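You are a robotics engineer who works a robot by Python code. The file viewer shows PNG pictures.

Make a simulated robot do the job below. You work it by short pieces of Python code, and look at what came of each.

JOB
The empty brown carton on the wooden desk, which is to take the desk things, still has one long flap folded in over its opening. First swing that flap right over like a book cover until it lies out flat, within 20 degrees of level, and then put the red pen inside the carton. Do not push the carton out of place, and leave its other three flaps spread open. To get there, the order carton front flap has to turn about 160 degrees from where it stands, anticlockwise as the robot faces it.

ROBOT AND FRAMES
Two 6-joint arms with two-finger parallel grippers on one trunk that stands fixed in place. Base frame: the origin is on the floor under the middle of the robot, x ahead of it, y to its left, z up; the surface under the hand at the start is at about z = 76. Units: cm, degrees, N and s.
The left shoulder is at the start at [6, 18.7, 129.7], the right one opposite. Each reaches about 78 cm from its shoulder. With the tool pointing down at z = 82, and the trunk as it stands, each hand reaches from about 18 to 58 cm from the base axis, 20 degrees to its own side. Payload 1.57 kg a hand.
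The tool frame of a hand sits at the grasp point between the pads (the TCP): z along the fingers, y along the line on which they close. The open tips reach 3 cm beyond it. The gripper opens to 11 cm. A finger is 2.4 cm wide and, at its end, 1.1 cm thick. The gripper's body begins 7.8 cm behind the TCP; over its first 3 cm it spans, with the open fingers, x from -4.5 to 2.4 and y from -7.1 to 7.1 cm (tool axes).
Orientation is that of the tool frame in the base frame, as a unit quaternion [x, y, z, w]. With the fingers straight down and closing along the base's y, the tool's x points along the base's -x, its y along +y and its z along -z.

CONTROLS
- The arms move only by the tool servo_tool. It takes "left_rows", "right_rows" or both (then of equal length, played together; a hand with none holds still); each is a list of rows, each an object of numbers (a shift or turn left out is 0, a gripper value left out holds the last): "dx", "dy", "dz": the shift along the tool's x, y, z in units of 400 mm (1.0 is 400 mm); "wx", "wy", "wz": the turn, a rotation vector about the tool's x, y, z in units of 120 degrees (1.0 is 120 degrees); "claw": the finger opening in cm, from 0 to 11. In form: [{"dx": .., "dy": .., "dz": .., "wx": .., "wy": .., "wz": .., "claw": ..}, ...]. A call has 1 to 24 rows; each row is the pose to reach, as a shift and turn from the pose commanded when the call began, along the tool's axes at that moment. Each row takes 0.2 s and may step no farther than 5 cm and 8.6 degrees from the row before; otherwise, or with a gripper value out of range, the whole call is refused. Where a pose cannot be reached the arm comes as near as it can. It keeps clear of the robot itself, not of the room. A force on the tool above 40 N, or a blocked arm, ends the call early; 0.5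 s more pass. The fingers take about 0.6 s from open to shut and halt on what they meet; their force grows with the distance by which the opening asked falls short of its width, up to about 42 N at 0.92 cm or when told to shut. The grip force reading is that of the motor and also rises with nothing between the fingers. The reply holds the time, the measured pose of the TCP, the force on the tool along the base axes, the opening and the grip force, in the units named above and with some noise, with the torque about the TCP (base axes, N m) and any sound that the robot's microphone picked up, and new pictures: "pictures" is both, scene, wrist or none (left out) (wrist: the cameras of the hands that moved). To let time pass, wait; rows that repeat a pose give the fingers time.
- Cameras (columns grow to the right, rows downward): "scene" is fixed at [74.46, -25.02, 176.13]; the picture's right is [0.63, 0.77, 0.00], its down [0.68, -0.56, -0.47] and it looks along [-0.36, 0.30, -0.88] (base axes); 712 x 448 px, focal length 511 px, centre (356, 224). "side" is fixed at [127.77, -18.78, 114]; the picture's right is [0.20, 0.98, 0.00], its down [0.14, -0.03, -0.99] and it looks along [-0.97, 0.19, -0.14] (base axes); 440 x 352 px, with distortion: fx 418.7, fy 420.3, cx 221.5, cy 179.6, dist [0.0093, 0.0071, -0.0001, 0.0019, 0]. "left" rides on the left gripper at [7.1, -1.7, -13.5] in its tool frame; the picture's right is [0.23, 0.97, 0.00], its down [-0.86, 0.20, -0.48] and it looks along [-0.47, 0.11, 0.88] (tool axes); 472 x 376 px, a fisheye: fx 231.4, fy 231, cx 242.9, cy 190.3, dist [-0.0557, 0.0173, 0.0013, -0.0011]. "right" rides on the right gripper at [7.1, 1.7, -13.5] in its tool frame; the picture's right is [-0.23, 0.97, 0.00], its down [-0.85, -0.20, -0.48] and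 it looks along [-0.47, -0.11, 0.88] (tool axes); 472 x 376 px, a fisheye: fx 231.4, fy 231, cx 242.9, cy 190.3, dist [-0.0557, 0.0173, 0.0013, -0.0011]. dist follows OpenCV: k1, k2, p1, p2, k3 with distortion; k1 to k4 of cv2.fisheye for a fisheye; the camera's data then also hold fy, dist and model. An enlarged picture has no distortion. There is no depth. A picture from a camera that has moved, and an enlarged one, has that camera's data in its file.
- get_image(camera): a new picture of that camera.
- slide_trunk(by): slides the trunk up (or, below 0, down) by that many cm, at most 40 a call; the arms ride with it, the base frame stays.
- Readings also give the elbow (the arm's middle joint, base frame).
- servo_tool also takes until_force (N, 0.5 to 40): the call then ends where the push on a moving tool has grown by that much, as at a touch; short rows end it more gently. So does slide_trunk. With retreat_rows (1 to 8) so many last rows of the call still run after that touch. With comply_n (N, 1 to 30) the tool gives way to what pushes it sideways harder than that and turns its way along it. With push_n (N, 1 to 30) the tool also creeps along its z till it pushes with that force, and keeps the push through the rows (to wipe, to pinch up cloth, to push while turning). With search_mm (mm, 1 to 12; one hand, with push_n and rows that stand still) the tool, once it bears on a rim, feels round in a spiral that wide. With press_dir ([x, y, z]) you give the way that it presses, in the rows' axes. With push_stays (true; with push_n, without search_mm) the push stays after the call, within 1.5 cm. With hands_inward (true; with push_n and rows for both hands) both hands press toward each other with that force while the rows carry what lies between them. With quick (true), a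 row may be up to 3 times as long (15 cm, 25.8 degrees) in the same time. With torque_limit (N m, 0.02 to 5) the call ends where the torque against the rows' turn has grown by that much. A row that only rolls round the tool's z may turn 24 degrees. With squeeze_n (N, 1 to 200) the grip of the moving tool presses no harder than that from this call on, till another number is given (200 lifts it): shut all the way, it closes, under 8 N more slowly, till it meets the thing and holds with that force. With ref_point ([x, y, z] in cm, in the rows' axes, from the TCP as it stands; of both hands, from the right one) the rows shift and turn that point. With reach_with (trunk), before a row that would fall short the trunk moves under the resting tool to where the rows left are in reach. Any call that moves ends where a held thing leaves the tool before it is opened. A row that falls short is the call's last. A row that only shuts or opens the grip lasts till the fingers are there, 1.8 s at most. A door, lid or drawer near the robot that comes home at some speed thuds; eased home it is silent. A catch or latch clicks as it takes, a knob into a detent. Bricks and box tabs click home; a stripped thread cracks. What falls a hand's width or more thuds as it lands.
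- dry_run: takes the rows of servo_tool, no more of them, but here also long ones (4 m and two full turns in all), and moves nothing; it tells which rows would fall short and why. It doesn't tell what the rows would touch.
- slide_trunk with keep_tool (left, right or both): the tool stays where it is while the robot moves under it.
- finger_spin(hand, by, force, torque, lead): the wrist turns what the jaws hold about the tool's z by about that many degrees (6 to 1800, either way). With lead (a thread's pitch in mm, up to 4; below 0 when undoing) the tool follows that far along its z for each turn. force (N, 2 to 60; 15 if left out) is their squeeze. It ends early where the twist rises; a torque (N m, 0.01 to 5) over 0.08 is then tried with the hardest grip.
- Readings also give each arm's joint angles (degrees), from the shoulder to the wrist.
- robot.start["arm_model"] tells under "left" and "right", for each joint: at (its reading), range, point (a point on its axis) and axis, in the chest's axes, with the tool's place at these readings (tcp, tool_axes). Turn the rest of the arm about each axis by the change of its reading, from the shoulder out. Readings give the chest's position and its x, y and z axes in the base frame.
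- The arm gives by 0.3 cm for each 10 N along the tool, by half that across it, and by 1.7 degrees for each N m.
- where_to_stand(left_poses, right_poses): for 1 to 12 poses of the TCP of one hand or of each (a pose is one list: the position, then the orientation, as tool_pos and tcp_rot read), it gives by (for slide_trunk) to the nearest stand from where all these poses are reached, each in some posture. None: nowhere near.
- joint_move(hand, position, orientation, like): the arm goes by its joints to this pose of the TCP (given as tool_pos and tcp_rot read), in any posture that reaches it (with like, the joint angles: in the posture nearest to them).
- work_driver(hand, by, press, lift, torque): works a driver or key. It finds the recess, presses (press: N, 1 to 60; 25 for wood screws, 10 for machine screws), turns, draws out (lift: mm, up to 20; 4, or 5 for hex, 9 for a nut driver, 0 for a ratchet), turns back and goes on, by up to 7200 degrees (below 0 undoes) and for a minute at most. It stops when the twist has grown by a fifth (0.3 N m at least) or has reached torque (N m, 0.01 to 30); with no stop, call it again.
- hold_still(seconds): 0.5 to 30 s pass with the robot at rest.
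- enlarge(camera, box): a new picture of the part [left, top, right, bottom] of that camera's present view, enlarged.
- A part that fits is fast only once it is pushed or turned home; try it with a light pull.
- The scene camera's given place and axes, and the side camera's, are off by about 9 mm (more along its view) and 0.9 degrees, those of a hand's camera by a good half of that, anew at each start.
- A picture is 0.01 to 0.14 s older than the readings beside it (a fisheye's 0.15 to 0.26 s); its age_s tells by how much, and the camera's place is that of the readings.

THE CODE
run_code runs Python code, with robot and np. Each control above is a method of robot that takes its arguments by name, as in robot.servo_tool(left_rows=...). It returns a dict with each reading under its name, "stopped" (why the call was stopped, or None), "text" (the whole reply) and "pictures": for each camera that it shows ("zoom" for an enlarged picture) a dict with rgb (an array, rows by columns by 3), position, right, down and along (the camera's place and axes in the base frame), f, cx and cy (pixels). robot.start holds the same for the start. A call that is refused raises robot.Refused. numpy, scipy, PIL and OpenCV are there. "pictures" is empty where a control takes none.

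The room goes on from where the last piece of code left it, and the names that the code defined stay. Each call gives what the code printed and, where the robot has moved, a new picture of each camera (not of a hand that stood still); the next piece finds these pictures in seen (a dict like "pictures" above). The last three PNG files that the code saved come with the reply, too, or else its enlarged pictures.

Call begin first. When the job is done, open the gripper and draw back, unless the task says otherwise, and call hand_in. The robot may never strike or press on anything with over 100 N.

Request:
begin()

```text
The code runs in /workdir/runs/start0.
time_s: 0.0
left_tool_pos: [41.18, 22.48, 125.02]
left_tcp_rot: [0.0, 1.0, 0.0, 0.0]
left_contact_force: [-0.2, 0.6, 0.0]
left_wrist_torque: [0.0, 0.02, 0.06]
left_grip_width: 11.0
left_grip_force: 0.0
left_joint angles: [6.0, 15.5, 0.0, 97.9, 0.0, 66.5, -6.1]
left_elbow: [16.94, 19.89, 156.1]
right_tool_pos: [45.6, -10.9, 116.12]
right_tcp_rot: [0.0, 1.0, 0.0, 0.0]
right_contact_force: [0.7, 0.5, -0.5]
right_wrist_torque: [-0.01, 0.02, -0.01]
right_grip_width: 10.98
right_grip_force: 0.1
right_joint angles: [-11.2, 31.6, 0.0, 93.7, 0.0, 54.7, 11.2]
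right_elbow: [23.43, -15.04, 152.54]
trunk travel left (down, up): [-82.5, 16.5]
chest position: [0.18, 0.12, 129.63]
chest axes: [[1.0, 0.0, -0.0013], [0.0, 1.0, -0.0003], [0.0013, 0.0003, 1.0]]
at 0 s; pictures: scene, right, left, side
```

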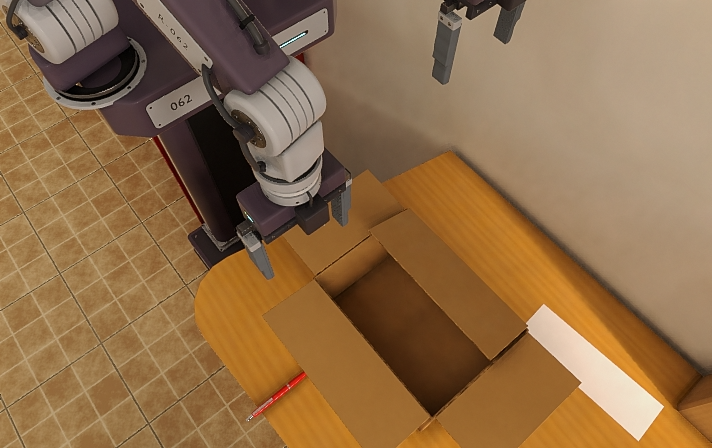

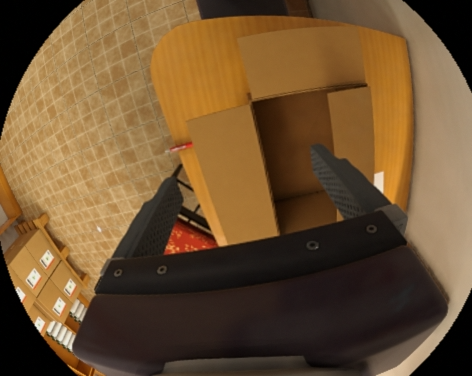

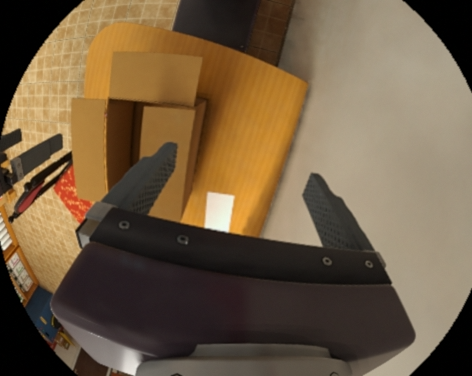

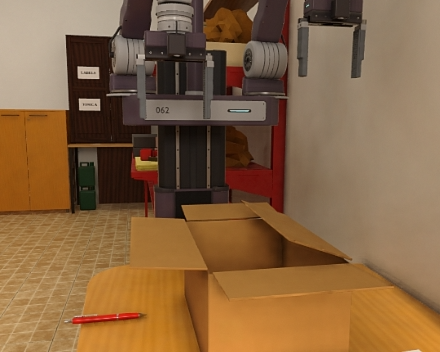

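```python
import json
print(robot.start.keys())
for k,v in robot.start['pictures'].items():
    print(k,{a:(b if a!='rgb' else b.shape) for a,b in v.items()})
print(robot.start['arm_model'])
from PIL import Image
r=robot.enlarge(camera='scene',box=[230,140,610,448]); z1=r['pictures']['zoom']; print({a:(b if a!='rgb' else b.shape) for a,b in z1.items()})
r=robot.enlarge(camera='side',box=[110,170,380,352]); z2=r['pictures']['zoom']; print({a:(b if a!='rgb' else b.shape) for a,b in z2.items()})
```

```text
dict_keys(['stopped', 'text', 'time_s', 'left_tool_pos', 'left_tcp_rot', 'left_contact_force', 'left_wrist_torque', 'left_grip_width', 'left_grip_force', 'left_joint angles', 'left_elbow', 'right_tool_pos', 'right_tcp_rot', 'right_contact_force', 'right_wrist_torque', 'right_grip_width', 'right_grip_force', 'right_joint angles', 'right_elbow', 'trunk travel left (down, up)', 'chest position', 'chest axes', 'pictures', 'arm_model'])
scene {'position': array([ 74.46, -25.02, 176.13]), 'right': array([0.6323, 0.7747, 0.    ]), 'down': array([ 0.6847, -0.5588, -0.468 ]), 'along': array([-0.3626,  0.2959, -0.8837]), 'f': 511.1, 'cx': 356.0, 'cy': 224.0, 'age_s': 0.021, 'rgb': (448, 712, 3)}
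right {'position': array([ 38.45,  -9.14, 129.57]), 'right': array([2.268e-01, 9.739e-01, 2.000e-04]), 'down': array([ 0.8561, -0.1995,  0.4768]), 'along': array([ 0.4644, -0.1081, -0.879 ]), 'f': 231.4, 'cx': 242.9, 'cy': 190.3, 'fy': 231.0, 'dist': array([-0.0557,  0.0173,  0.0013, -0.0011]), 'model': 'fisheye', 'age_s': 0.211, 'rgb': (376, 472, 3)}
left {'position': array([ 34.15,  20.76, 138.63]), 'right': array([-2.278e-01,  9.738e-01, -9.000e-04]), 'down': array([0.8547, 0.2003, 0.4789]), 'along': array([ 0.4665,  0.1083, -0.8778]), 'f': 231.4, 'cx': 242.9, 'cy': 190.3, 'fy': 231.0, 'dist': array([-0.0557,  0.0173,  0.0013, -0.0011]), 'model': 'fisheye', 'age_s': 0.223, 'rgb': (376, 472, 3)}
side {'position': array([127.77, -18.78, 114.  ]), 'right': array([0.1969, 0.9804, 0.    ]), 'down': array([ 0.14  , -0.0281, -0.9898]), 'along': array([-0.9704,  0.1949, -0.1428]), 'f': 418.7, 'cx': 221.5, 'cy': 179.6, 'fy': 420.3, 'dist': array([ 0.0093,  0.0071, -0.0001,  0.0019,  0.    ]), 'model': 'radial', 'age_s': 0.031, 'rgb': (352, 440, 3)}
{'left': {'at': [6.04, 15.47, 0.0, 97.91, -0.04, 66.54, -6.05], 'range': [[-129.0, 129.0], [-18.0, 155.0], [0.0, 0.0], [2.0, 147.0], [-164.0, 164.0], [-55.0, 115.0], [-172.0, 172.0]], 'point': [[5.84, 18.7, -9.95], [5.83, 18.69, 0.05], [8.09, 18.93, 8.31], [16.57, 19.83, 26.71], [25.23, 20.74, 26.59], [40.84, 22.39, 19.83], [40.85, 22.4, 12.83]], 'axis': [[-0.0013, -0.0003, 1.0], [-0.1052, 0.9945, 0.0002], [0.0, 0.0, 0.0], [-0.1052, 0.9945, 0.0002], [-0.9133, -0.0967, 0.3956], [-0.1049, 0.9945, 0.0009], [-0.0026, -0.0012, 1.0]], 'slides': [False, False, False, False, False, False, False], 'tcp': [40.9, 22.42, -4.47], 'tool_axes': [[-1.0, 0.0005, -0.0026], [0.0005, 1.0, 0.0012], [0.0026, 0.0012, -1.0]]}, 'right': {'at': [-11.17, 31.58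, 0.0, 93.73, -0.01, 54.68, 11.18], 'range': [[-129.0, 129.0], [-18.0, 155.0], [0.0, 0.0], [2.0, 147.0], [-164.0, 164.0], [-55.0, 115.0], [-172.0, 172.0]], 'point': [[5.84, -18.78, -9.97], [5.83, -18.78, 0.03], [10.22, -17.91, 7.34], [23.26, -15.34, 22.65], [31.6, -13.69, 20.74], [45.29, -10.99, 10.88], [45.31, -10.99, 3.88]], 'axis': [[0.0013, 0.0003, -1.0], [-0.1937, 0.9811, 0.0001], [0.0, 0.0, 0.0], [-0.1937, 0.9811, 0.0001], [0.8014, 0.1583, -0.5768], [-0.1938, 0.981, -0.0001], [0.0017, 0.0003, -1.0]], 'slides': [False, False, False, False, False, False, False], 'tcp': [45.33, -10.98, -13.42], 'tool_axes': [[-1.0, 0.0, -0.0017], [0.0, 1.0, 0.0003], [0.0017, 0.0003, -1.0]]}}
{'position': array([ 74.46, -25.02, 176.13]), 'right': array([0.6323, 0.7747, 0.    ]), 'down': array([ 0.6847, -0.5588, -0.468 ]), 'along': array([-0.3626,  0.2959, -0.8837]), 'f': 743.4, 'cx': 262.9, 'cy': 122.2, 'age_s': 0.021, 'rgb': (448, 712, 3)}
{'position': array([127.77, -18.78, 114.  ]), 'right': array([0.1969, 0.9804, 0.    ]), 'down': array([ 0.14  , -0.0281, -0.9898]), 'along': array([-0.9704,  0.1949, -0.1428]), 'f': 683.6, 'cx': 182.0, 'cy': 58.1, 'age_s': 0.031, 'rgb': (351, 440, 3)}
at 0 s; pictures: 002_zoom.png, 003_zoom.png
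```

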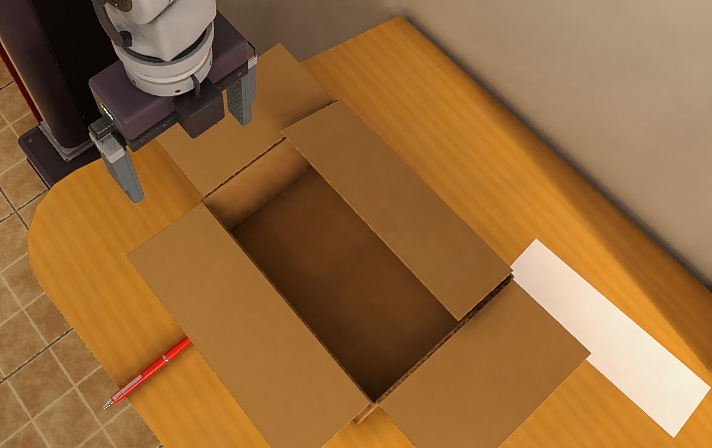

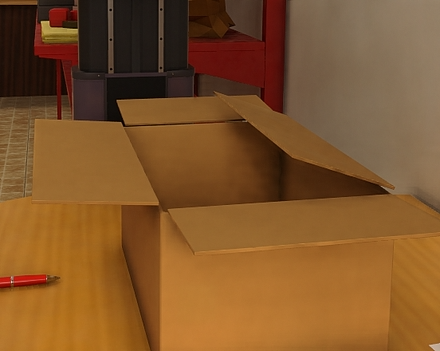

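```python
import cv2, numpy as np
from PIL import Image, ImageDraw
from scipy.spatial.transform import Rotation as Rot
np.set_printoptions(precision=2,suppress=True)
P0=robot.start['pictures']
def ray(cam,u,v):
    fx=cam['f']; fy=cam.get('fy',fx); K=np.array([[fx,0,cam['cx']],[0,fy,cam['cy']],[0,0,1.]])
    p=np.array([[[u,v]]],float)
    m=cam.get('model')
    if m=='fisheye': n=cv2.fisheye.undistortPoints(p,K,np.array(cam['dist'],float))[0,0]
    elif m=='radial': n=cv2.undistortPoints(p,K,np.array(cam['dist'],float))[0,0]
    else: n=np.array([(u-cam['cx'])/fx,(v-cam['cy'])/fy])
    d=n[0]*np.array(cam['right'])+n[1]*np.array(cam['down'])+np.array(cam['along'])
    return np.array(cam['position'],float),d/np.linalg.norm(d)
def proj(cam,X):
    X=np.atleast_2d(np.array(X,float))-np.array(cam['position'])
    c=np.stack([X@np.array(cam['right']),X@np.array(cam['down']),X@np.array(cam['along'])],1)
    fx=cam['f']; fy=cam.get('fy',fx); K=np.array([[fx,0,cam['cx']],[0,fy,cam['cy']],[0,0,1.]])
    m=cam.get('model')
    if m=='fisheye': return cv2.fisheye.projectPoints(c[:,None,:],np.zeros(3),np.zeros(3),K,np.array(cam['dist'],float))[0][:,0]
    if m=='radial': return cv2.projectPoints(c,np.zeros(3),np.zeros(3),K,np.array(cam['dist'],float))[0][:,0]
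    return np.stack([fx*c[:,0]/c[:,2]+cam['cx'],fy*c[:,1]/c[:,2]+cam['cy']],1)
def tri(*obs):
    A=np.zeros((3,3));b=np.zeros(3);rs=[]
    for cam,u,v in obs:
        o,d=ray(cam,u,v); M=np.eye(3)-np.outer(d,d); A+=M;b+=M@o; rs.append((o,M))
    X=np.linalg.solve(A,b)
    return X,np.array([np.linalg.norm(M@(X-o)) for o,M in rs])
def onz(cam,u,v,z):
    o,d=ray(cam,u,v); return o+d*(z-o[2])/d[2]
def show(cam,name,box=None,s=3):
    im=Image.fromarray(cam['rgb'])
    if box: im=im.crop(box)
    im=im.resize((int(im.width*s),int(im.height*s)),Image.LANCZOS); im.save(name)
for n,a,b in [('free near',(281,132),(213,93)),('free far',(458,320),(291,156)),('hinge far',(513,271),(394,188)),('hinge near',(338,100),(258,97)),
 ('R far top',(376,402),(162,209)),('R near top',(203,201),(123,124)),('Rflap near out',(127,257),(35,120)),('farflap L out',(590,354),(460,232)),('nearflap L out',(280,43),(217,96))]:
    print(n,*tri((z1,*a),(z2,*b)))
print('pen end',*tri((P0['scene'],248,420),(P0['side'],66,321)))
show(P0['right'],'a.png',(130,0,430,260),3.5); show(P0['left'],'b.png',(40,0,330,260),3.5); show(P0['side'],'c.png',(40,180,440,352),3)
```

```text
free near [44.43  2.13 97.15] [0.13 0.13]
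free far [73.25  2.12 97.19] [0.3 0.3]
hinge far [73.25 12.1  93.66] [0.38 0.38]
hinge near [45.25  9.11 96.92] [1.38 1.38]
R far top [73.76 -9.39 93.39] [0.25 0.25]
R near top [44.3  -9.58 93.58] [0.02 0.02]
Rflap near out [ 44.68 -20.44  94.68] [0.13 0.13]
farflap L out [84.55 11.36 94.16] [0.44 0.44]
nearflap L out [33.65  8.07 95.32] [2.87 2.87]
pen end [ 52.93 -32.39  78.29] [0.19 0.19]
at 0 s; pictures: a.png, b.png, c.png
```

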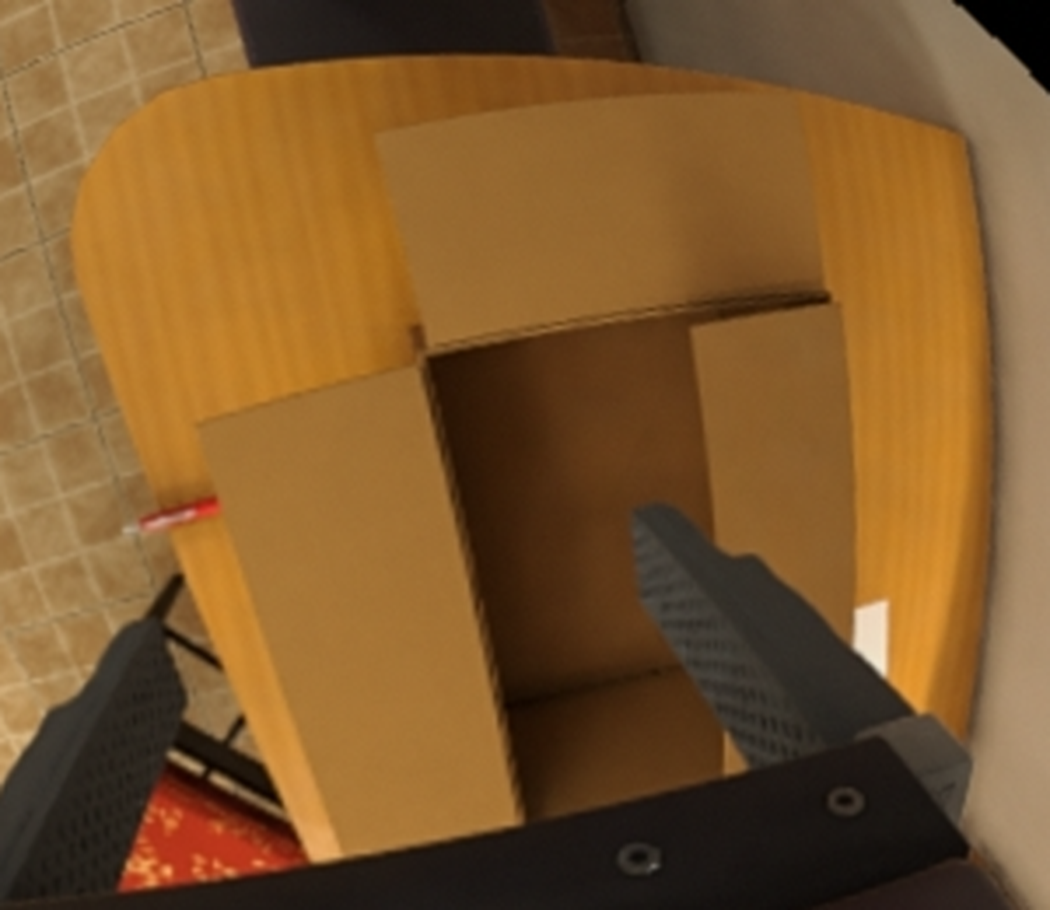

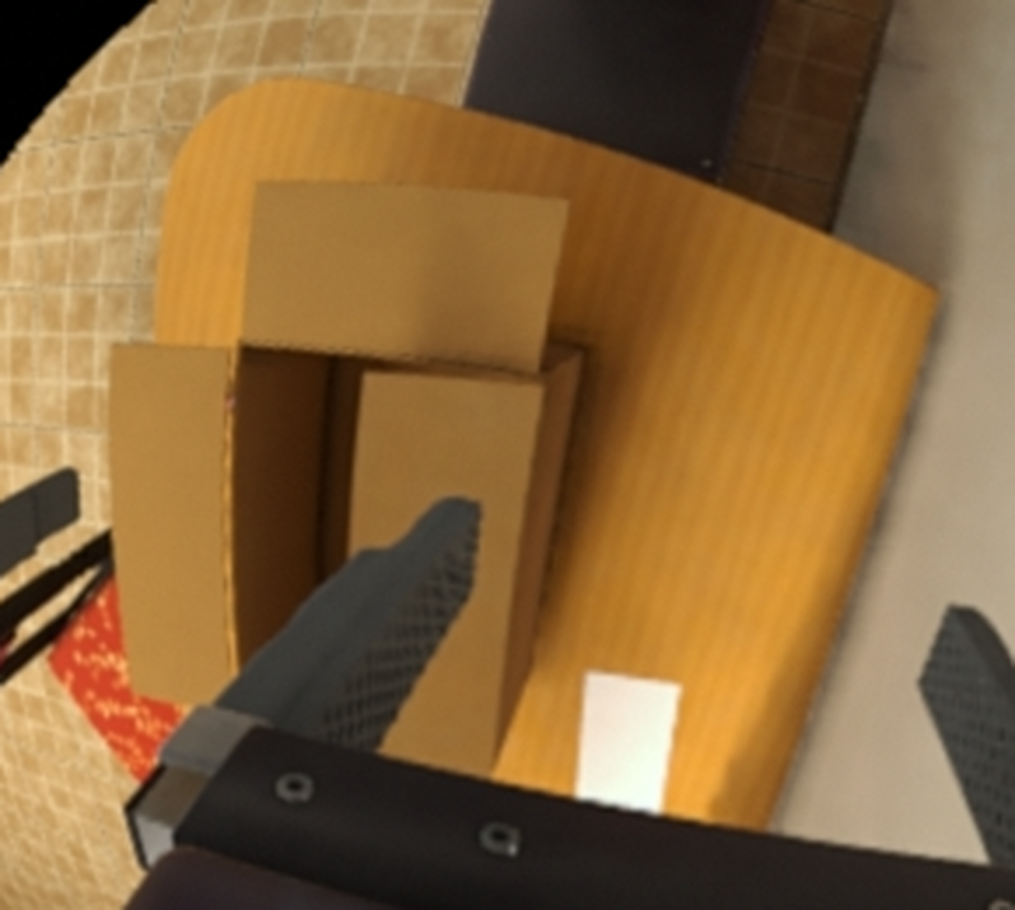

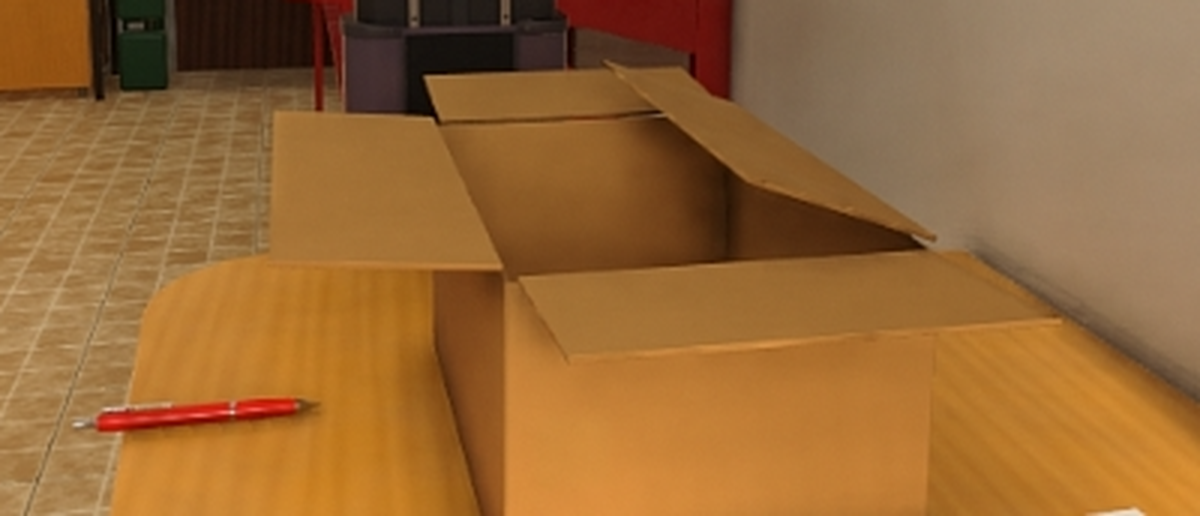

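```python
R_=lambda u,v:(P0['right'],130+u/3.5-0.36,v/3.5-0.36)
L_=lambda u,v:(P0['left'],40+u/3.5-0.36,v/3.5-0.36)
S_=lambda u,v:(P0['side'],40+u/3-0.33,180+v/3-0.33)
print('free near',*tri(R_(691,326),L_(363,372)),*tri(R_(691,326),L_(363,372),(z1,281,132),S_(606,62)))
print('hinge near',*tri(R_(841,303),L_(543,377)),*tri(R_(841,303),L_(543,377),(z1,338,100)))
print('Rflap near out',*tri(R_(198,424),L_(110,345)),*tri(R_(198,424),L_(110,345),(z1,127,257),S_(274,112)))
print('R near top',*tri(R_(420,364),L_(235,349)),*tri(R_(420,364),L_(235,349),(z1,203,203),S_(433,118)))
print('nearflap L out',*tri(R_(797,93),L_(569,200)),*tri(R_(797,93),L_(569,200),(z1,280,43),S_(684,68)))
print('nearflap R out',*tri(R_(375,134),L_(257,183)),*tri(R_(375,134),L_(257,183),S_(425,76)))
print('desk corner',*tri(R_(966,138),L_(938,290)),*tri(R_(966,138),L_(938,290),(z1,402,14)))
print('paper corner',*tri(L_(680,685),(z1,536,239)),*tri(R_(886,602),L_(680,685),(z1,536,239)))
print('pen end',*tri(R_(124,529),S_(73,425),(z1,103,408)))
print('pen tip',onz(*S_(320,403),77),onz(*S_(320,403),77.5),onz(*S_(320,403),76.5))
print('wall', onz(z1,712,293,76.5), onz(z1,402,14,76.5))
print('desk edge', onz(z1,162,447,76.5), onz(z1,60,310,76.5))
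```

```text
free near [42.89  2.74 95.98] [0.01 0.01] [43.19  2.68 96.42] [0.38 0.43 0.91 0.58]
hinge near [42.6  12.68 92.42] [0.26 0.26] [42.94 12.88 91.63] [0.26 0.59 0.5 ]
Rflap near out [ 43.04 -19.57  93.44] [0.02 0.02] [ 43.37 -20.06  93.62] [0.61 0.58 0.98 0.96]
R near top [43.11 -9.1  91.7 ] [0.01 0.01] [43.27 -9.26 92.73] [0.33 0.75 0.92 0.94]
nearflap L out [31.7  12.09 92.86] [0.02 0.02] [32.03 11.98 93.59] [0.33 0.4  0.68 0.43]
nearflap R out [31.83 -8.54 92.63] [0.04 0.04] [31.89 -8.55 93.8 ] [0.11 0.65 0.66]
desk corner [31.09 38.14 75.52] [0.17 0.17] [31.3  38.95 74.85] [0.2  0.75 0.94]
paper corner [71.63 26.94 73.82] [0.74 0.74] [71.52 27.05 73.79] [0.28 0.77 0.75]
pen end [ 51.62 -32.65  76.99] [0.91 0.61 0.95]
pen tip [ 50.32 -17.99  77.  ] [ 51.37 -18.    77.5 ] [ 49.28 -17.98  76.5 ]
wall [92.22 38.86 76.5 ] [32.44 38.77 76.5 ]
desk edge [ 60.79 -29.91  76.5 ] [ 38.44 -30.66  76.5 ]
at 0 s; pictures: none, as the robot has not moved
```

```python
from scipy.spatial.transform import Slerp
last=dict(robot.start)
def pose(h): return np.array(last[h+'_tool_pos'],float),Rot.from_quat(last[h+'_tcp_rot'])
def mkrows(h,way,step=3.0,ang=6.0,claw=None,interp=True):
    p0,R0=pose(h); rows=[]; pp,Rp=p0,R0
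    for p,R in way:
        p=np.array(p,float)
        n=max(1,int(np.ceil(max(np.linalg.norm(p-pp)/step,np.degrees((Rp.inv()*R).magnitude())/ang)))) if interp else 1
        for i in range(1,n+1):
            s=i/n; q=pp+(p-pp)*s; Q=Rp*Rot.from_rotvec((Rp.inv()*R).as_rotvec()*s)
            d=R0.inv().apply(q-p0)/40; w=np.degrees((R0.inv()*Q).as_rotvec())/120
            row=dict(dx=d[0],dy=d[1],dz=d[2],wx=w[0],wy=w[1],wz=w[2]); row={k:float(v) for k,v in row.items()}
            if claw is not None: row['claw']=claw
            rows.append(row)
        pp,Rp=p,R
    return rows
def rep(r,h):
    print(h,'t',r.get('time_s'),'stop',r['stopped'],'pos',r[h+'_tool_pos'],'F',r[h+'_contact_force'],'T',r[h+'_wrist_torque'],'grip',r[h+'_grip_width'],r[h+'_grip_force'],'J',r[h+'_joint angles'])
    for l in r['text'].split('\n'):
        if any(w in l.lower() for w in ('sound','short','heard','click','thud')): print('  !',l)
def go(h,way,step=3.0,ang=6.0,claw=None,interp=True,**kw):
    global last
    rows=mkrows(h,way,step,ang,claw,interp)
    assert len(rows)<=24,len(rows)
    r=robot.servo_tool(**{h+'_rows':rows},**kw); last.update(r); rep(r,h); return r
def dry(h,way):
    r=robot.dry_run(**{h+'_rows':mkrows(h,way,interp=False)}); print(r['text']); return r
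Rdown=Rot.from_quat([0,1,0,0])
def Rt(phi,pitch): # tilt toward +y by phi, toward +x by pitch
    return Rot.from_euler('x',phi,degrees=True)*Rot.from_euler('y',-pitch,degrees=True)*Rdown
print(Rt(45,20).as_matrix())
H=np.array([12.5,92.6])
def sweep(th,phi=45,pitch=20,rad=8.5,x=56,off=1.4):
    t=np.radians(th); u=np.array([-np.cos(t),np.sin(t)]); n=np.array([-np.sin(t),-np.cos(t)])
    T=H+rad*u+off*n; R=Rt(phi,pitch)
    return np.array([x,T[0],T[1]])-3*R.apply([0,0,1]),R
for th in (5,20,45,90,135,180,200): print(th,sweep(th)[0])
dry('right',[([54,-6,108],Rt(45,20))]+[sweep(t) for t in (5,20,45,70,90,110,135,160,180,200,215)])
```

```text
[[-0.94 -0.    0.34]
 [ 0.24  0.71  0.66]
 [-0.24  0.71 -0.66]]
5 [54.97  1.92 93.94]
20 [54.97  2.04 96.18]
45 [54.97  3.51 99.61]
90 [ 54.97   9.11 103.09]
135 [ 54.97  15.53 101.59]
180 [54.97 19.01 95.99]
200 [54.97 18.97 93.  ]
every row is in reach
at 0 s; pictures: scene, side
```

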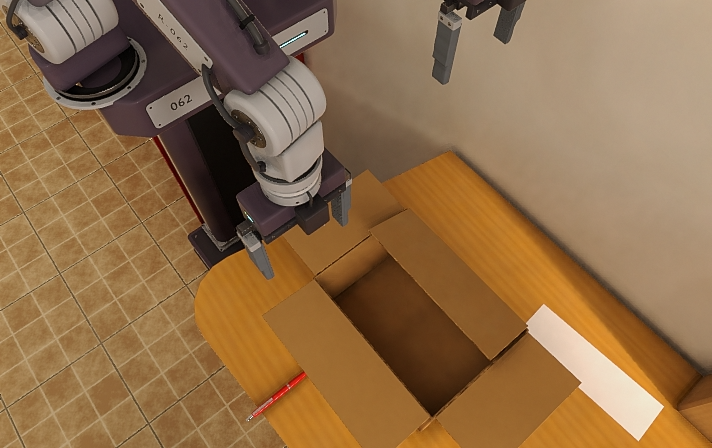

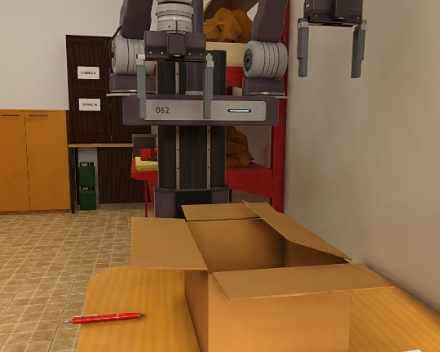

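```python
r=go('right',[([52,-7,110],Rt(45,20)),([54.5,-3.5,101],Rt(45,20))],claw=0,step=2.5,ang=5)
r=robot.enlarge(camera='side',box=[130,130,380,330]); 
```

```text
right t 3.9 stop None pos [54.48, -3.44, 101.0] F [-0.1, 0.2, -0.1] T [0.04, 0.0, 0.02] grip 0.01 32.4 J [1.3, 64.1, 0.0, 93.0, 93.3, 42.3, -77.5]
at 4 s; pictures: scene, right, side, 007_zoom.png
```

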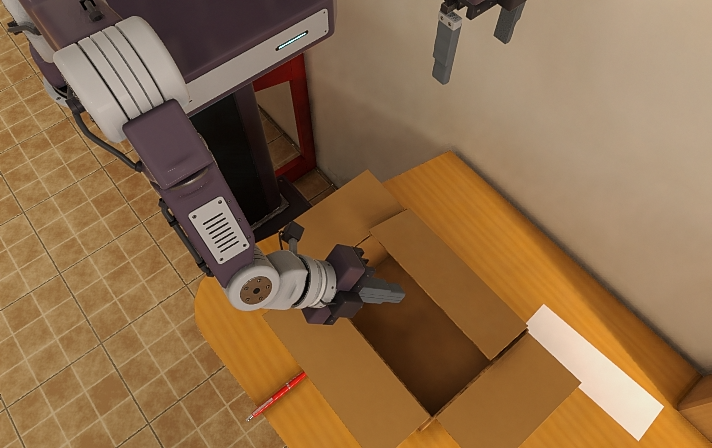

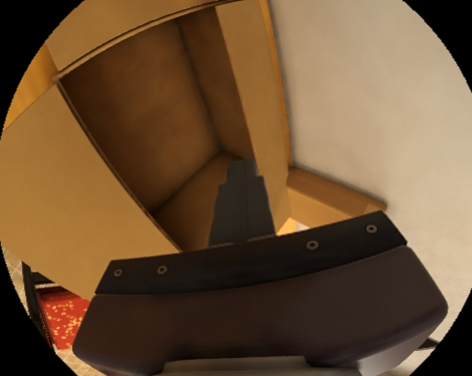

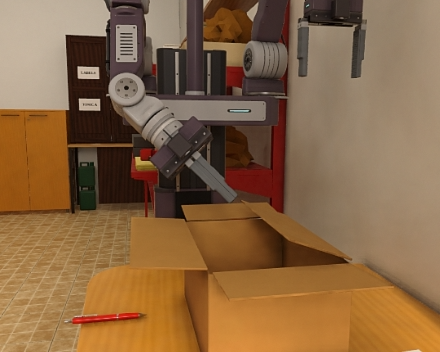

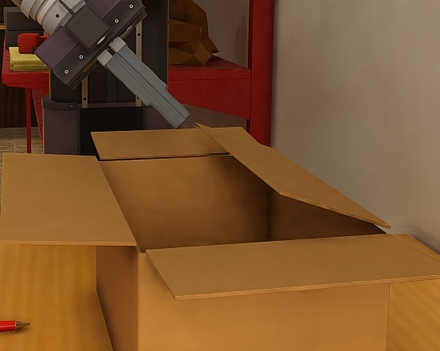

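```python
p,R=pose('right'); tip=p+3*R.apply([0,0,1]); print(tip)
za=robot.enlarge(camera='side',box=[195,165,275,229])['pictures']['zoom']
zb=robot.enlarge(camera='scene',box=[340,255,459,330])['pictures']['zoom']
def mark(cam,pts,name,s=2):
    im=Image.fromarray(cam['rgb']); im=im.resize((im.width*s,im.height*s),Image.LANCZOS); d=ImageDraw.Draw(im)
    for q in proj(cam,pts):
        u,v=(q+0.5)*s; d.ellipse([u-3,v-3,u+3,v+3],outline=(0,255,0))
    im.save(name)
def tipc(p,R): return [p+R.apply([a,b,3]) for a in(-1.2,1.2) for b in(-1.1,1.1)]
mark(za,tipc(p,R),'a.png'); mark(zb,tipc(p,R),'b.png')
E=[[x,2.7,96.1] for x in range(43,73,4)]+[[x,12.6,92.5] for x in range(43,73,4)]+[[x,-9.2,92.3] for x in range(43,73,4)]
mark(seen['right'],E+tipc(p,R),'c.png',3)
```

```text
[55.49 -1.45 99.  ]
at 4 s; pictures: a.png, b.png, c.png
```

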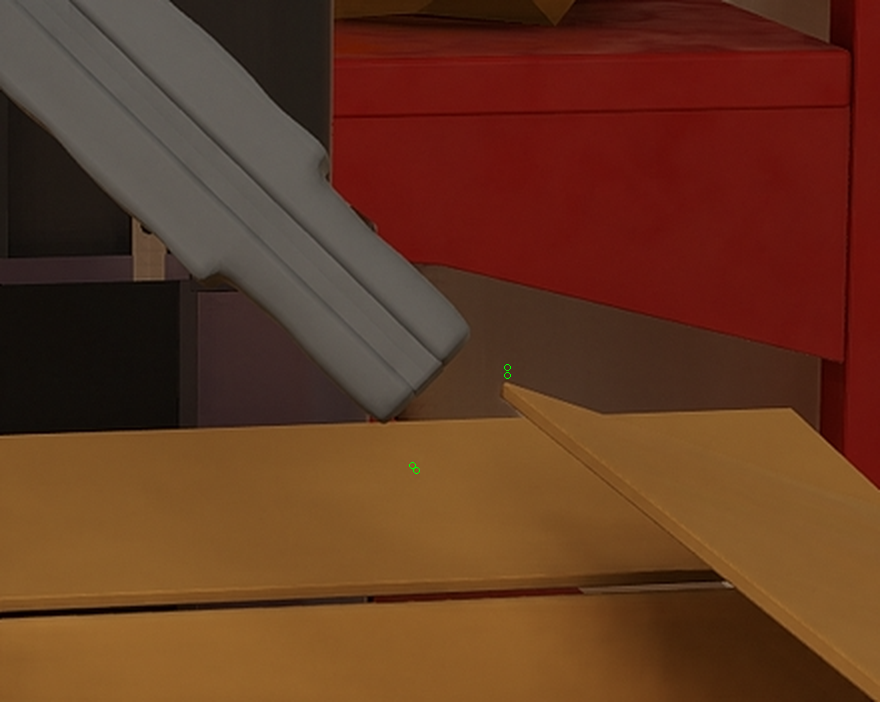

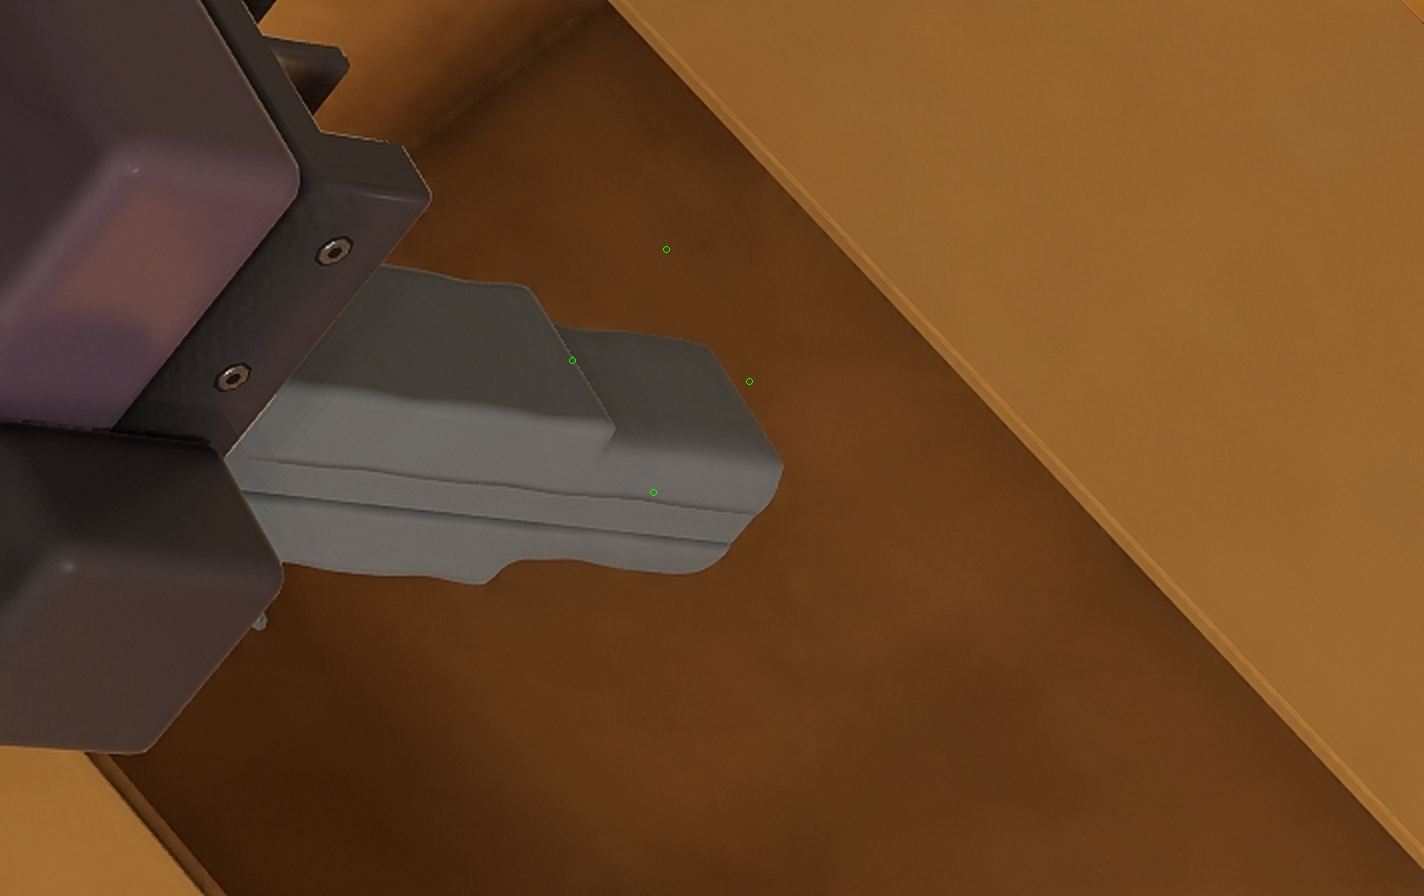

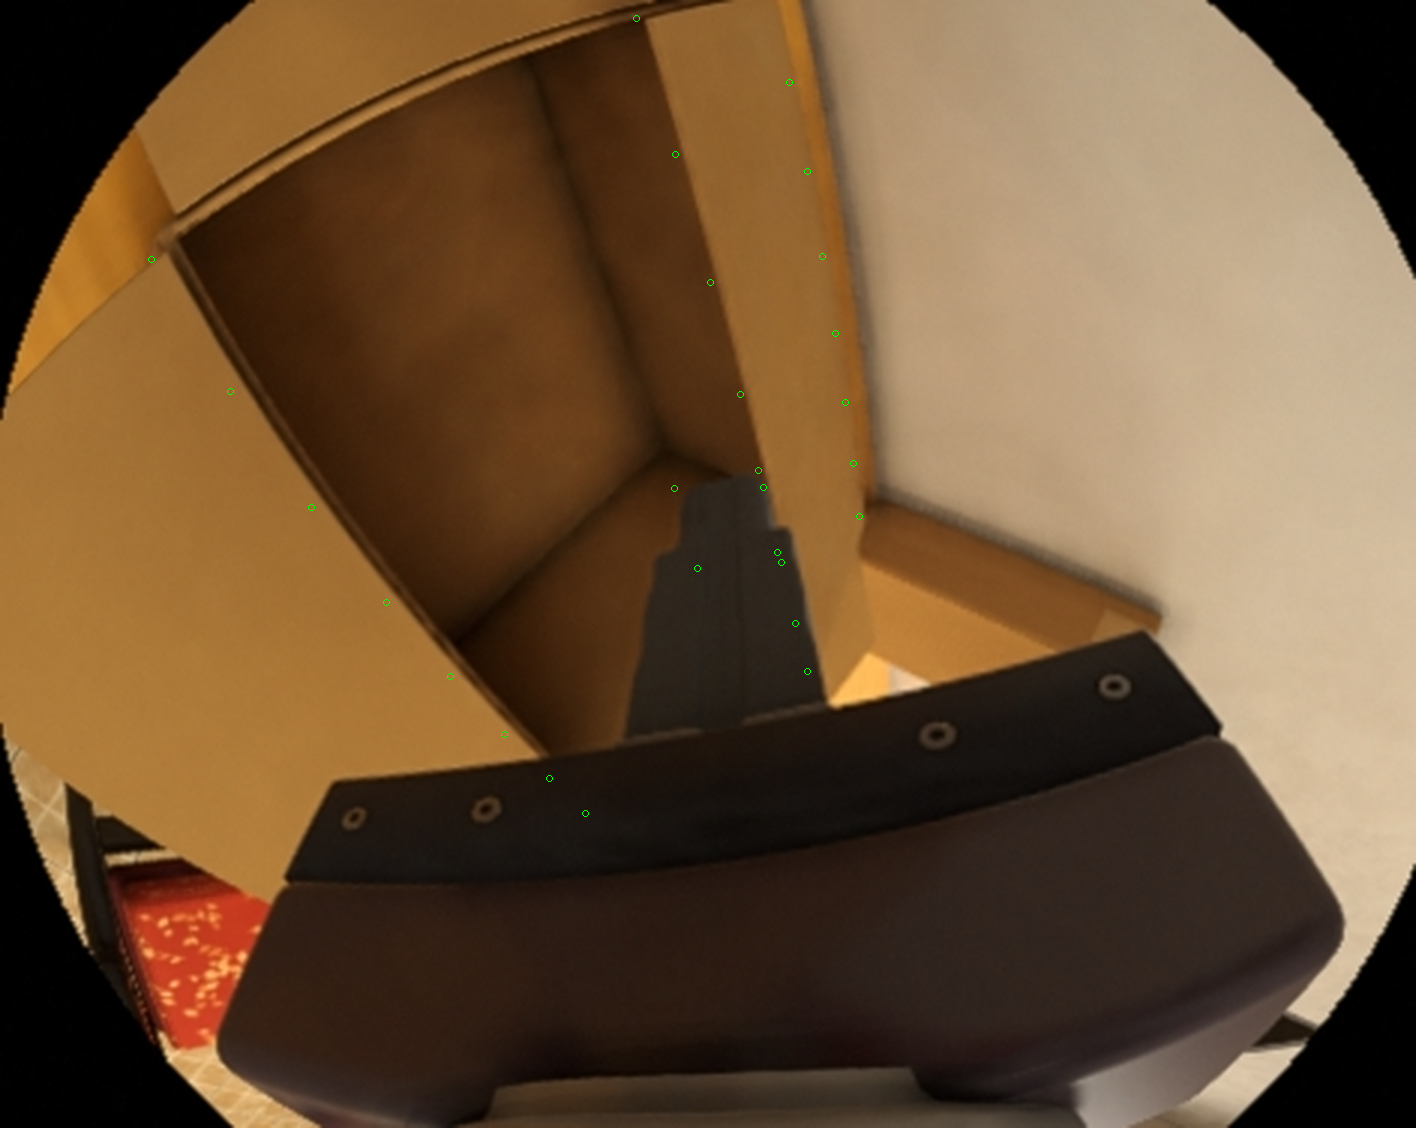

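```python
H=np.array([12.75,92.8])
r=go('right',[([55,-0.8,96.0],Rt(45,20)),sweep(9)],step=1.5,until_force=4)
za=robot.enlarge(camera='side',box=[150,150,370,326])['pictures']['zoom']
r=go('right',[sweep(t) for t in range(13,46,4)],step=1.5,until_force=4)
zb=robot.enlarge(camera='side',box=[150,150,370,326])['pictures']['zoom']
```

```text
right t 7.9 stop None pos [55.01, 1.97, 94.96] F [0.6, -0.5, 0.6] T [0.01, 0.0, 0.0] grip 0.01 32.7 J [-6.4, 76.2, 0.0, 82.8, 103.8, 40.0, -81.2]
right t 10.5 stop None pos [54.96, 3.83, 99.76] F [-0.3, -1.6, 0.4] T [-0.02, 0.01, 0.01] grip 0.01 32.8 J [-9.1, 67.5, 0.0, 88.2, 102.0, 37.8, -76.0]
at 11 s; pictures: scene, right, side, 012_zoom.png, 014_zoom.png
```

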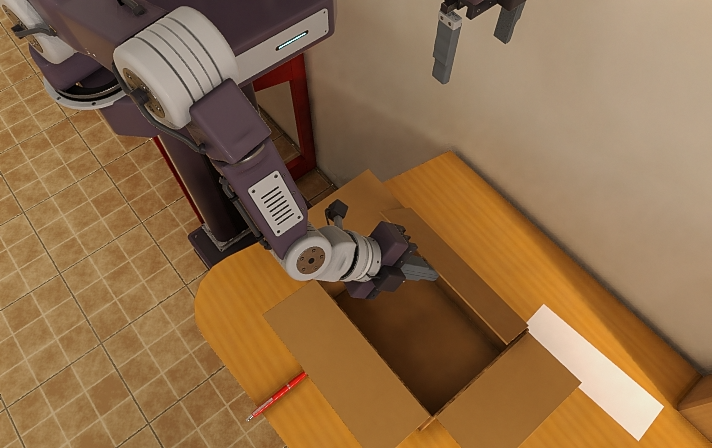

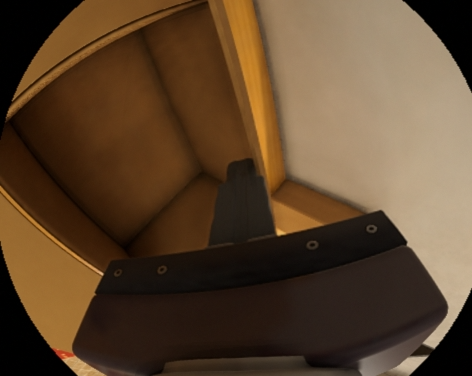

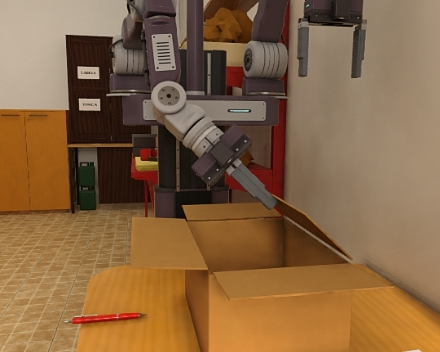

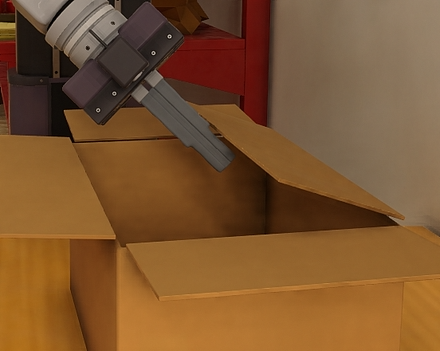

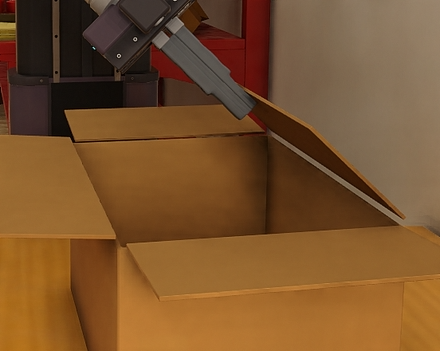

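```python
r=go('right',[sweep(t) for t in range(49,90,4)],step=1.5,until_force=4)
zb=robot.enlarge(camera='side',box=[170,130,390,306])['pictures']['zoom']
r=robot.hold_still(seconds=1); rep(r,'right')
```

```text
right t 13.6 stop None pos [55.06, 9.36, 103.31] F [0.2, -0.4, 0.0] T [0.0, 0.02, -0.01] grip 0.01 32.2 J [-16.4, 62.7, 0.0, 88.1, 103.8, 33.6, -70.2]
right t 14.6 stop None pos [55.06, 9.33, 103.29] F [-0.2, -0.5, 0.2] T [0.03, 0.01, -0.03] grip 0.01 32.3 J [-16.3, 62.8, 0.0, 88.1, 103.8, 33.6, -70.3]
at 15 s; pictures: scene, right, side, 017_zoom.png
```

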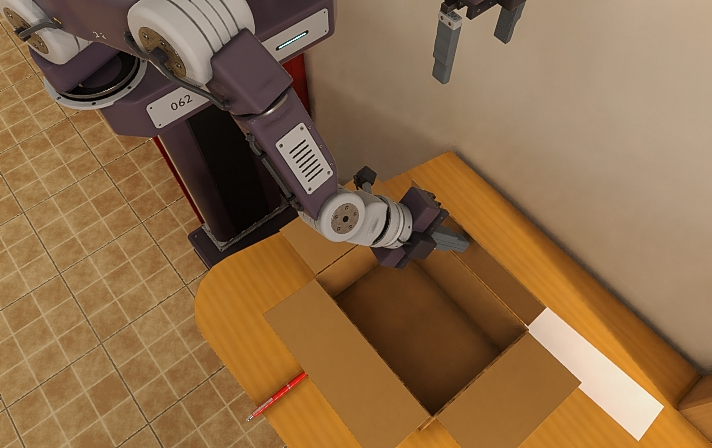

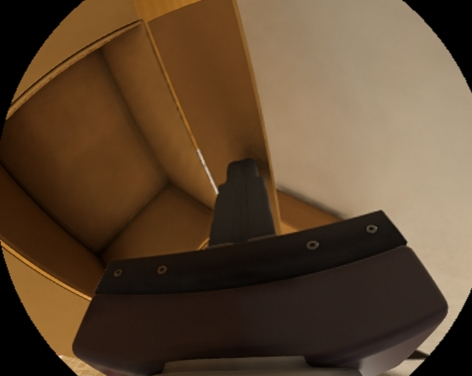

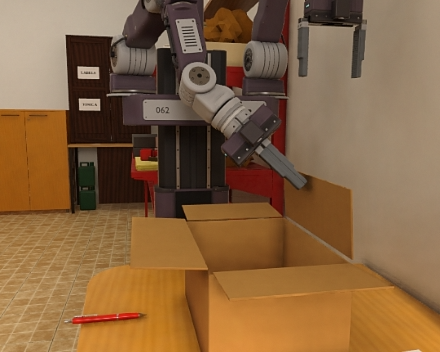

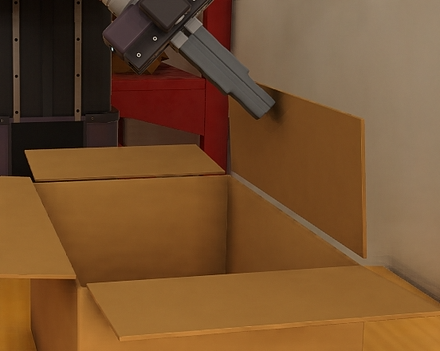

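```python
def sw2(th):
    phi=45-10*np.clip((th-110)/70,0,1)
    t=np.radians(th); n=np.array([0,-np.sin(t),-np.cos(t)]); M=Rt(phi,20).as_matrix()
    off=0.2+1.1*abs(M[:,1]@n)+1.1*abs(M[:,0]@n)
    return sweep(th,phi=phi,off=off,rad=8.3)
dry('right',[sw2(t) for t in range(95,221,10)])
r=go('right',[sw2(t) for t in range(93,140,4)],step=1.5,until_force=4)
za=robot.enlarge(camera='side',box=[200,130,420,306])['pictures']['zoom']
if not r['stopped']:
    r=go('right',[sw2(t) for t in range(142,183,4)],step=1.5,until_force=4)
    zb=robot.enlarge(camera='side',box=[220,150,440,326])['pictures']['zoom']
    r=robot.hold_still(seconds=1); rep(r,'right')
```

```text
every row is in reach
right t 18.2 stop None pos [54.86, 16.47, 101.0] F [-1.7, 0.2, 0.2] T [-0.02, -0.02, -0.01] grip 0.01 32.5 J [-26.3, 69.1, 0.0, 75.8, 100.1, 24.5, -58.8]
right t 21.0 stop None pos [55.02, 19.58, 95.81] F [-0.2, 0.0, 0.9] T [0.03, -0.04, 0.01] grip 0.01 33.2 J [-31.7, 79.6, 0.0, 59.9, 77.4, 16.6, -33.3]
right t 22.0 stop None pos [55.01, 19.59, 95.82] F [0.0, -0.1, -0.2] T [-0.02, -0.03, -0.01] grip 0.01 32.5 J [-31.7, 79.5, 0.0, 59.9, 77.5, 16.6, -33.3]
at 22 s; pictures: scene, right, side, 022_zoom.png, 024_zoom.png
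```

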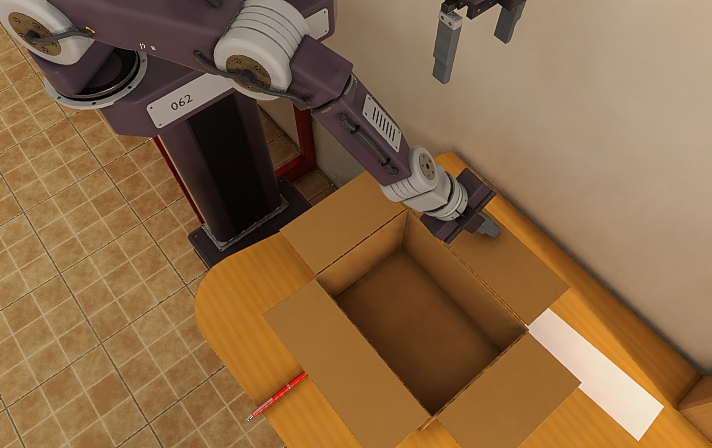

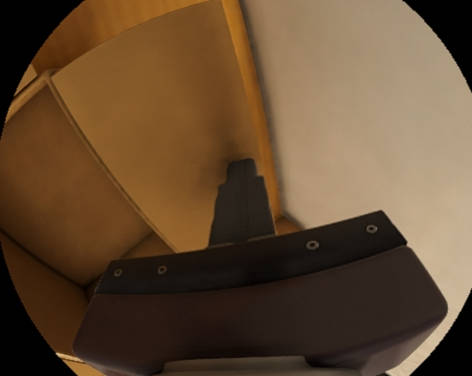

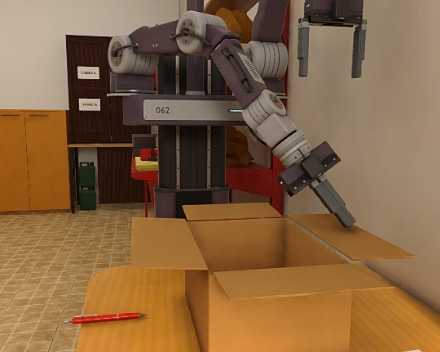

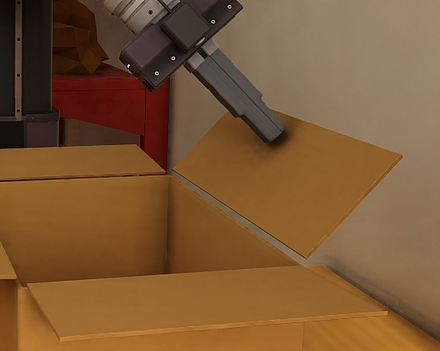

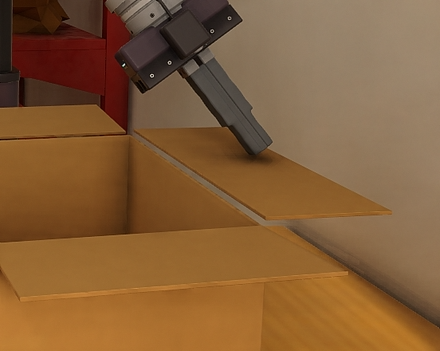

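```python
r=go('right',[sw2(t) for t in range(176,149,-5)],step=1.5)
r=robot.hold_still(seconds=2)
za=robot.enlarge(camera='side',box=[300,190,440,302])['pictures']['zoom']
zb=robot.enlarge(camera='scene',box=[380,170,640,370])['pictures']['zoom']
```

```text
right t 24.4 stop None pos [54.79, 17.53, 99.75] F [-0.1, 0.4, 0.0] T [0.02, 0.0, 0.05] grip 0.01 32.5 J [-28.7, 71.1, 0.0, 72.0, 94.8, 20.4, -51.8]
at 26 s; pictures: scene, right, side, 029_zoom.png, 030_zoom.png
```

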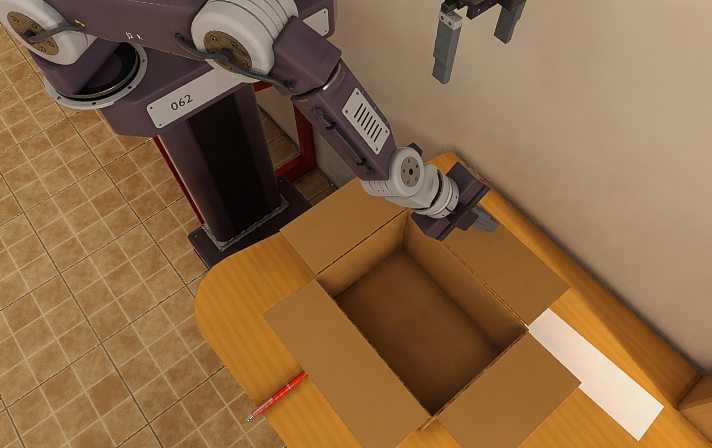

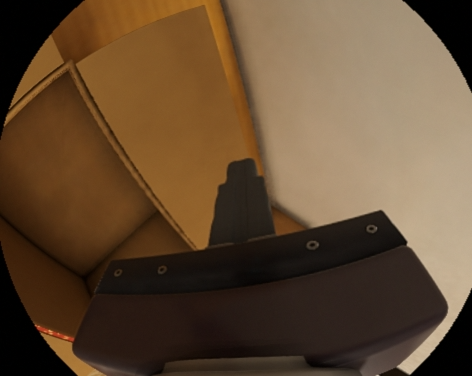

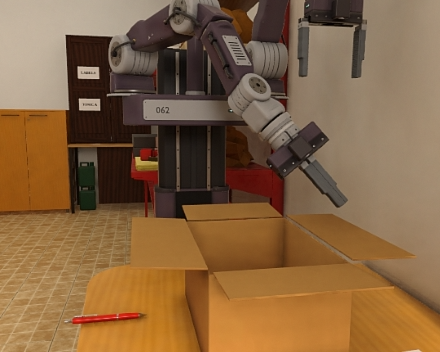

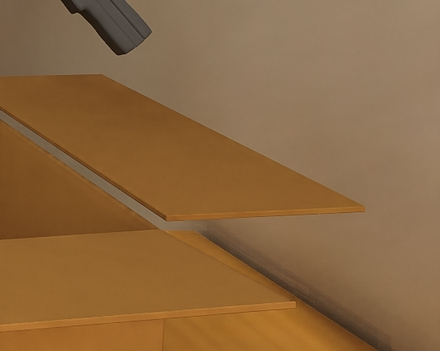

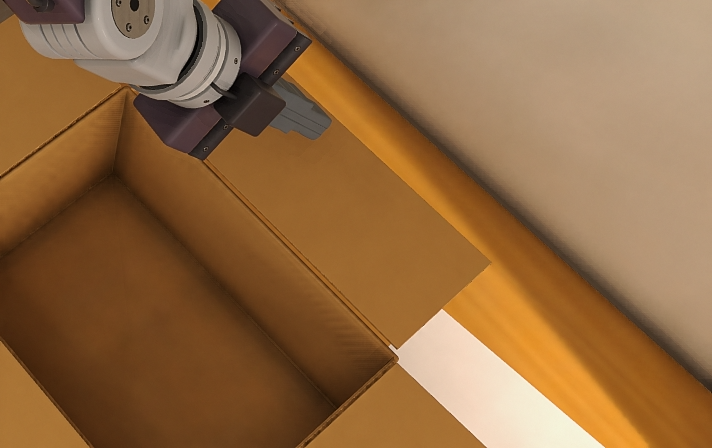

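```python
a=tri((za,165,217),(zb,395,347)); b=tri((za,365,208),(zb,492,263)); print(a,b); d=b[0]-a[0]; print('flap angle',np.degrees(np.arctan2(d[2],d[1])))
def Rp(tilt,yaw=90): # closing along x, camera on the -y side, tip leaning toward +y
    return Rot.from_euler('x',tilt,degrees=True)*Rot.from_euler('z',yaw,degrees=True)*Rdown
print(Rp(15).as_matrix())
r=go('right',[([53,10,107],Rt(35,20)),([50,-10,108],Rt(20,5))],step=3)
dry('right',[([50,-20,106],Rp(15,45)),([50,-27,102],Rp(15)),([50.5,-28,90],Rp(15)),([50.5,-26,78],Rp(15))])
```

```text
(array([73.05, 12.27, 93.62]), array([0.36, 0.36])) (array([73.2 , 22.91, 93.47]), array([0.5, 0.5]))
flap angle -0.7885882908179095
[[-0.   -1.    0.  ]
 [-0.97  0.    0.26]
 [-0.26  0.   -0.97]]
right t 29.5 stop None pos [50.02, -9.8, 107.85] F [0.0, 0.1, 0.5] T [0.02, 0.0, -0.01] grip 0.01 32.9 J [-0.8, 45.2, 0.0, 93.5, 32.2, 40.1, -23.3]
every row is in reach
at 30 s; pictures: scene, right, side
```

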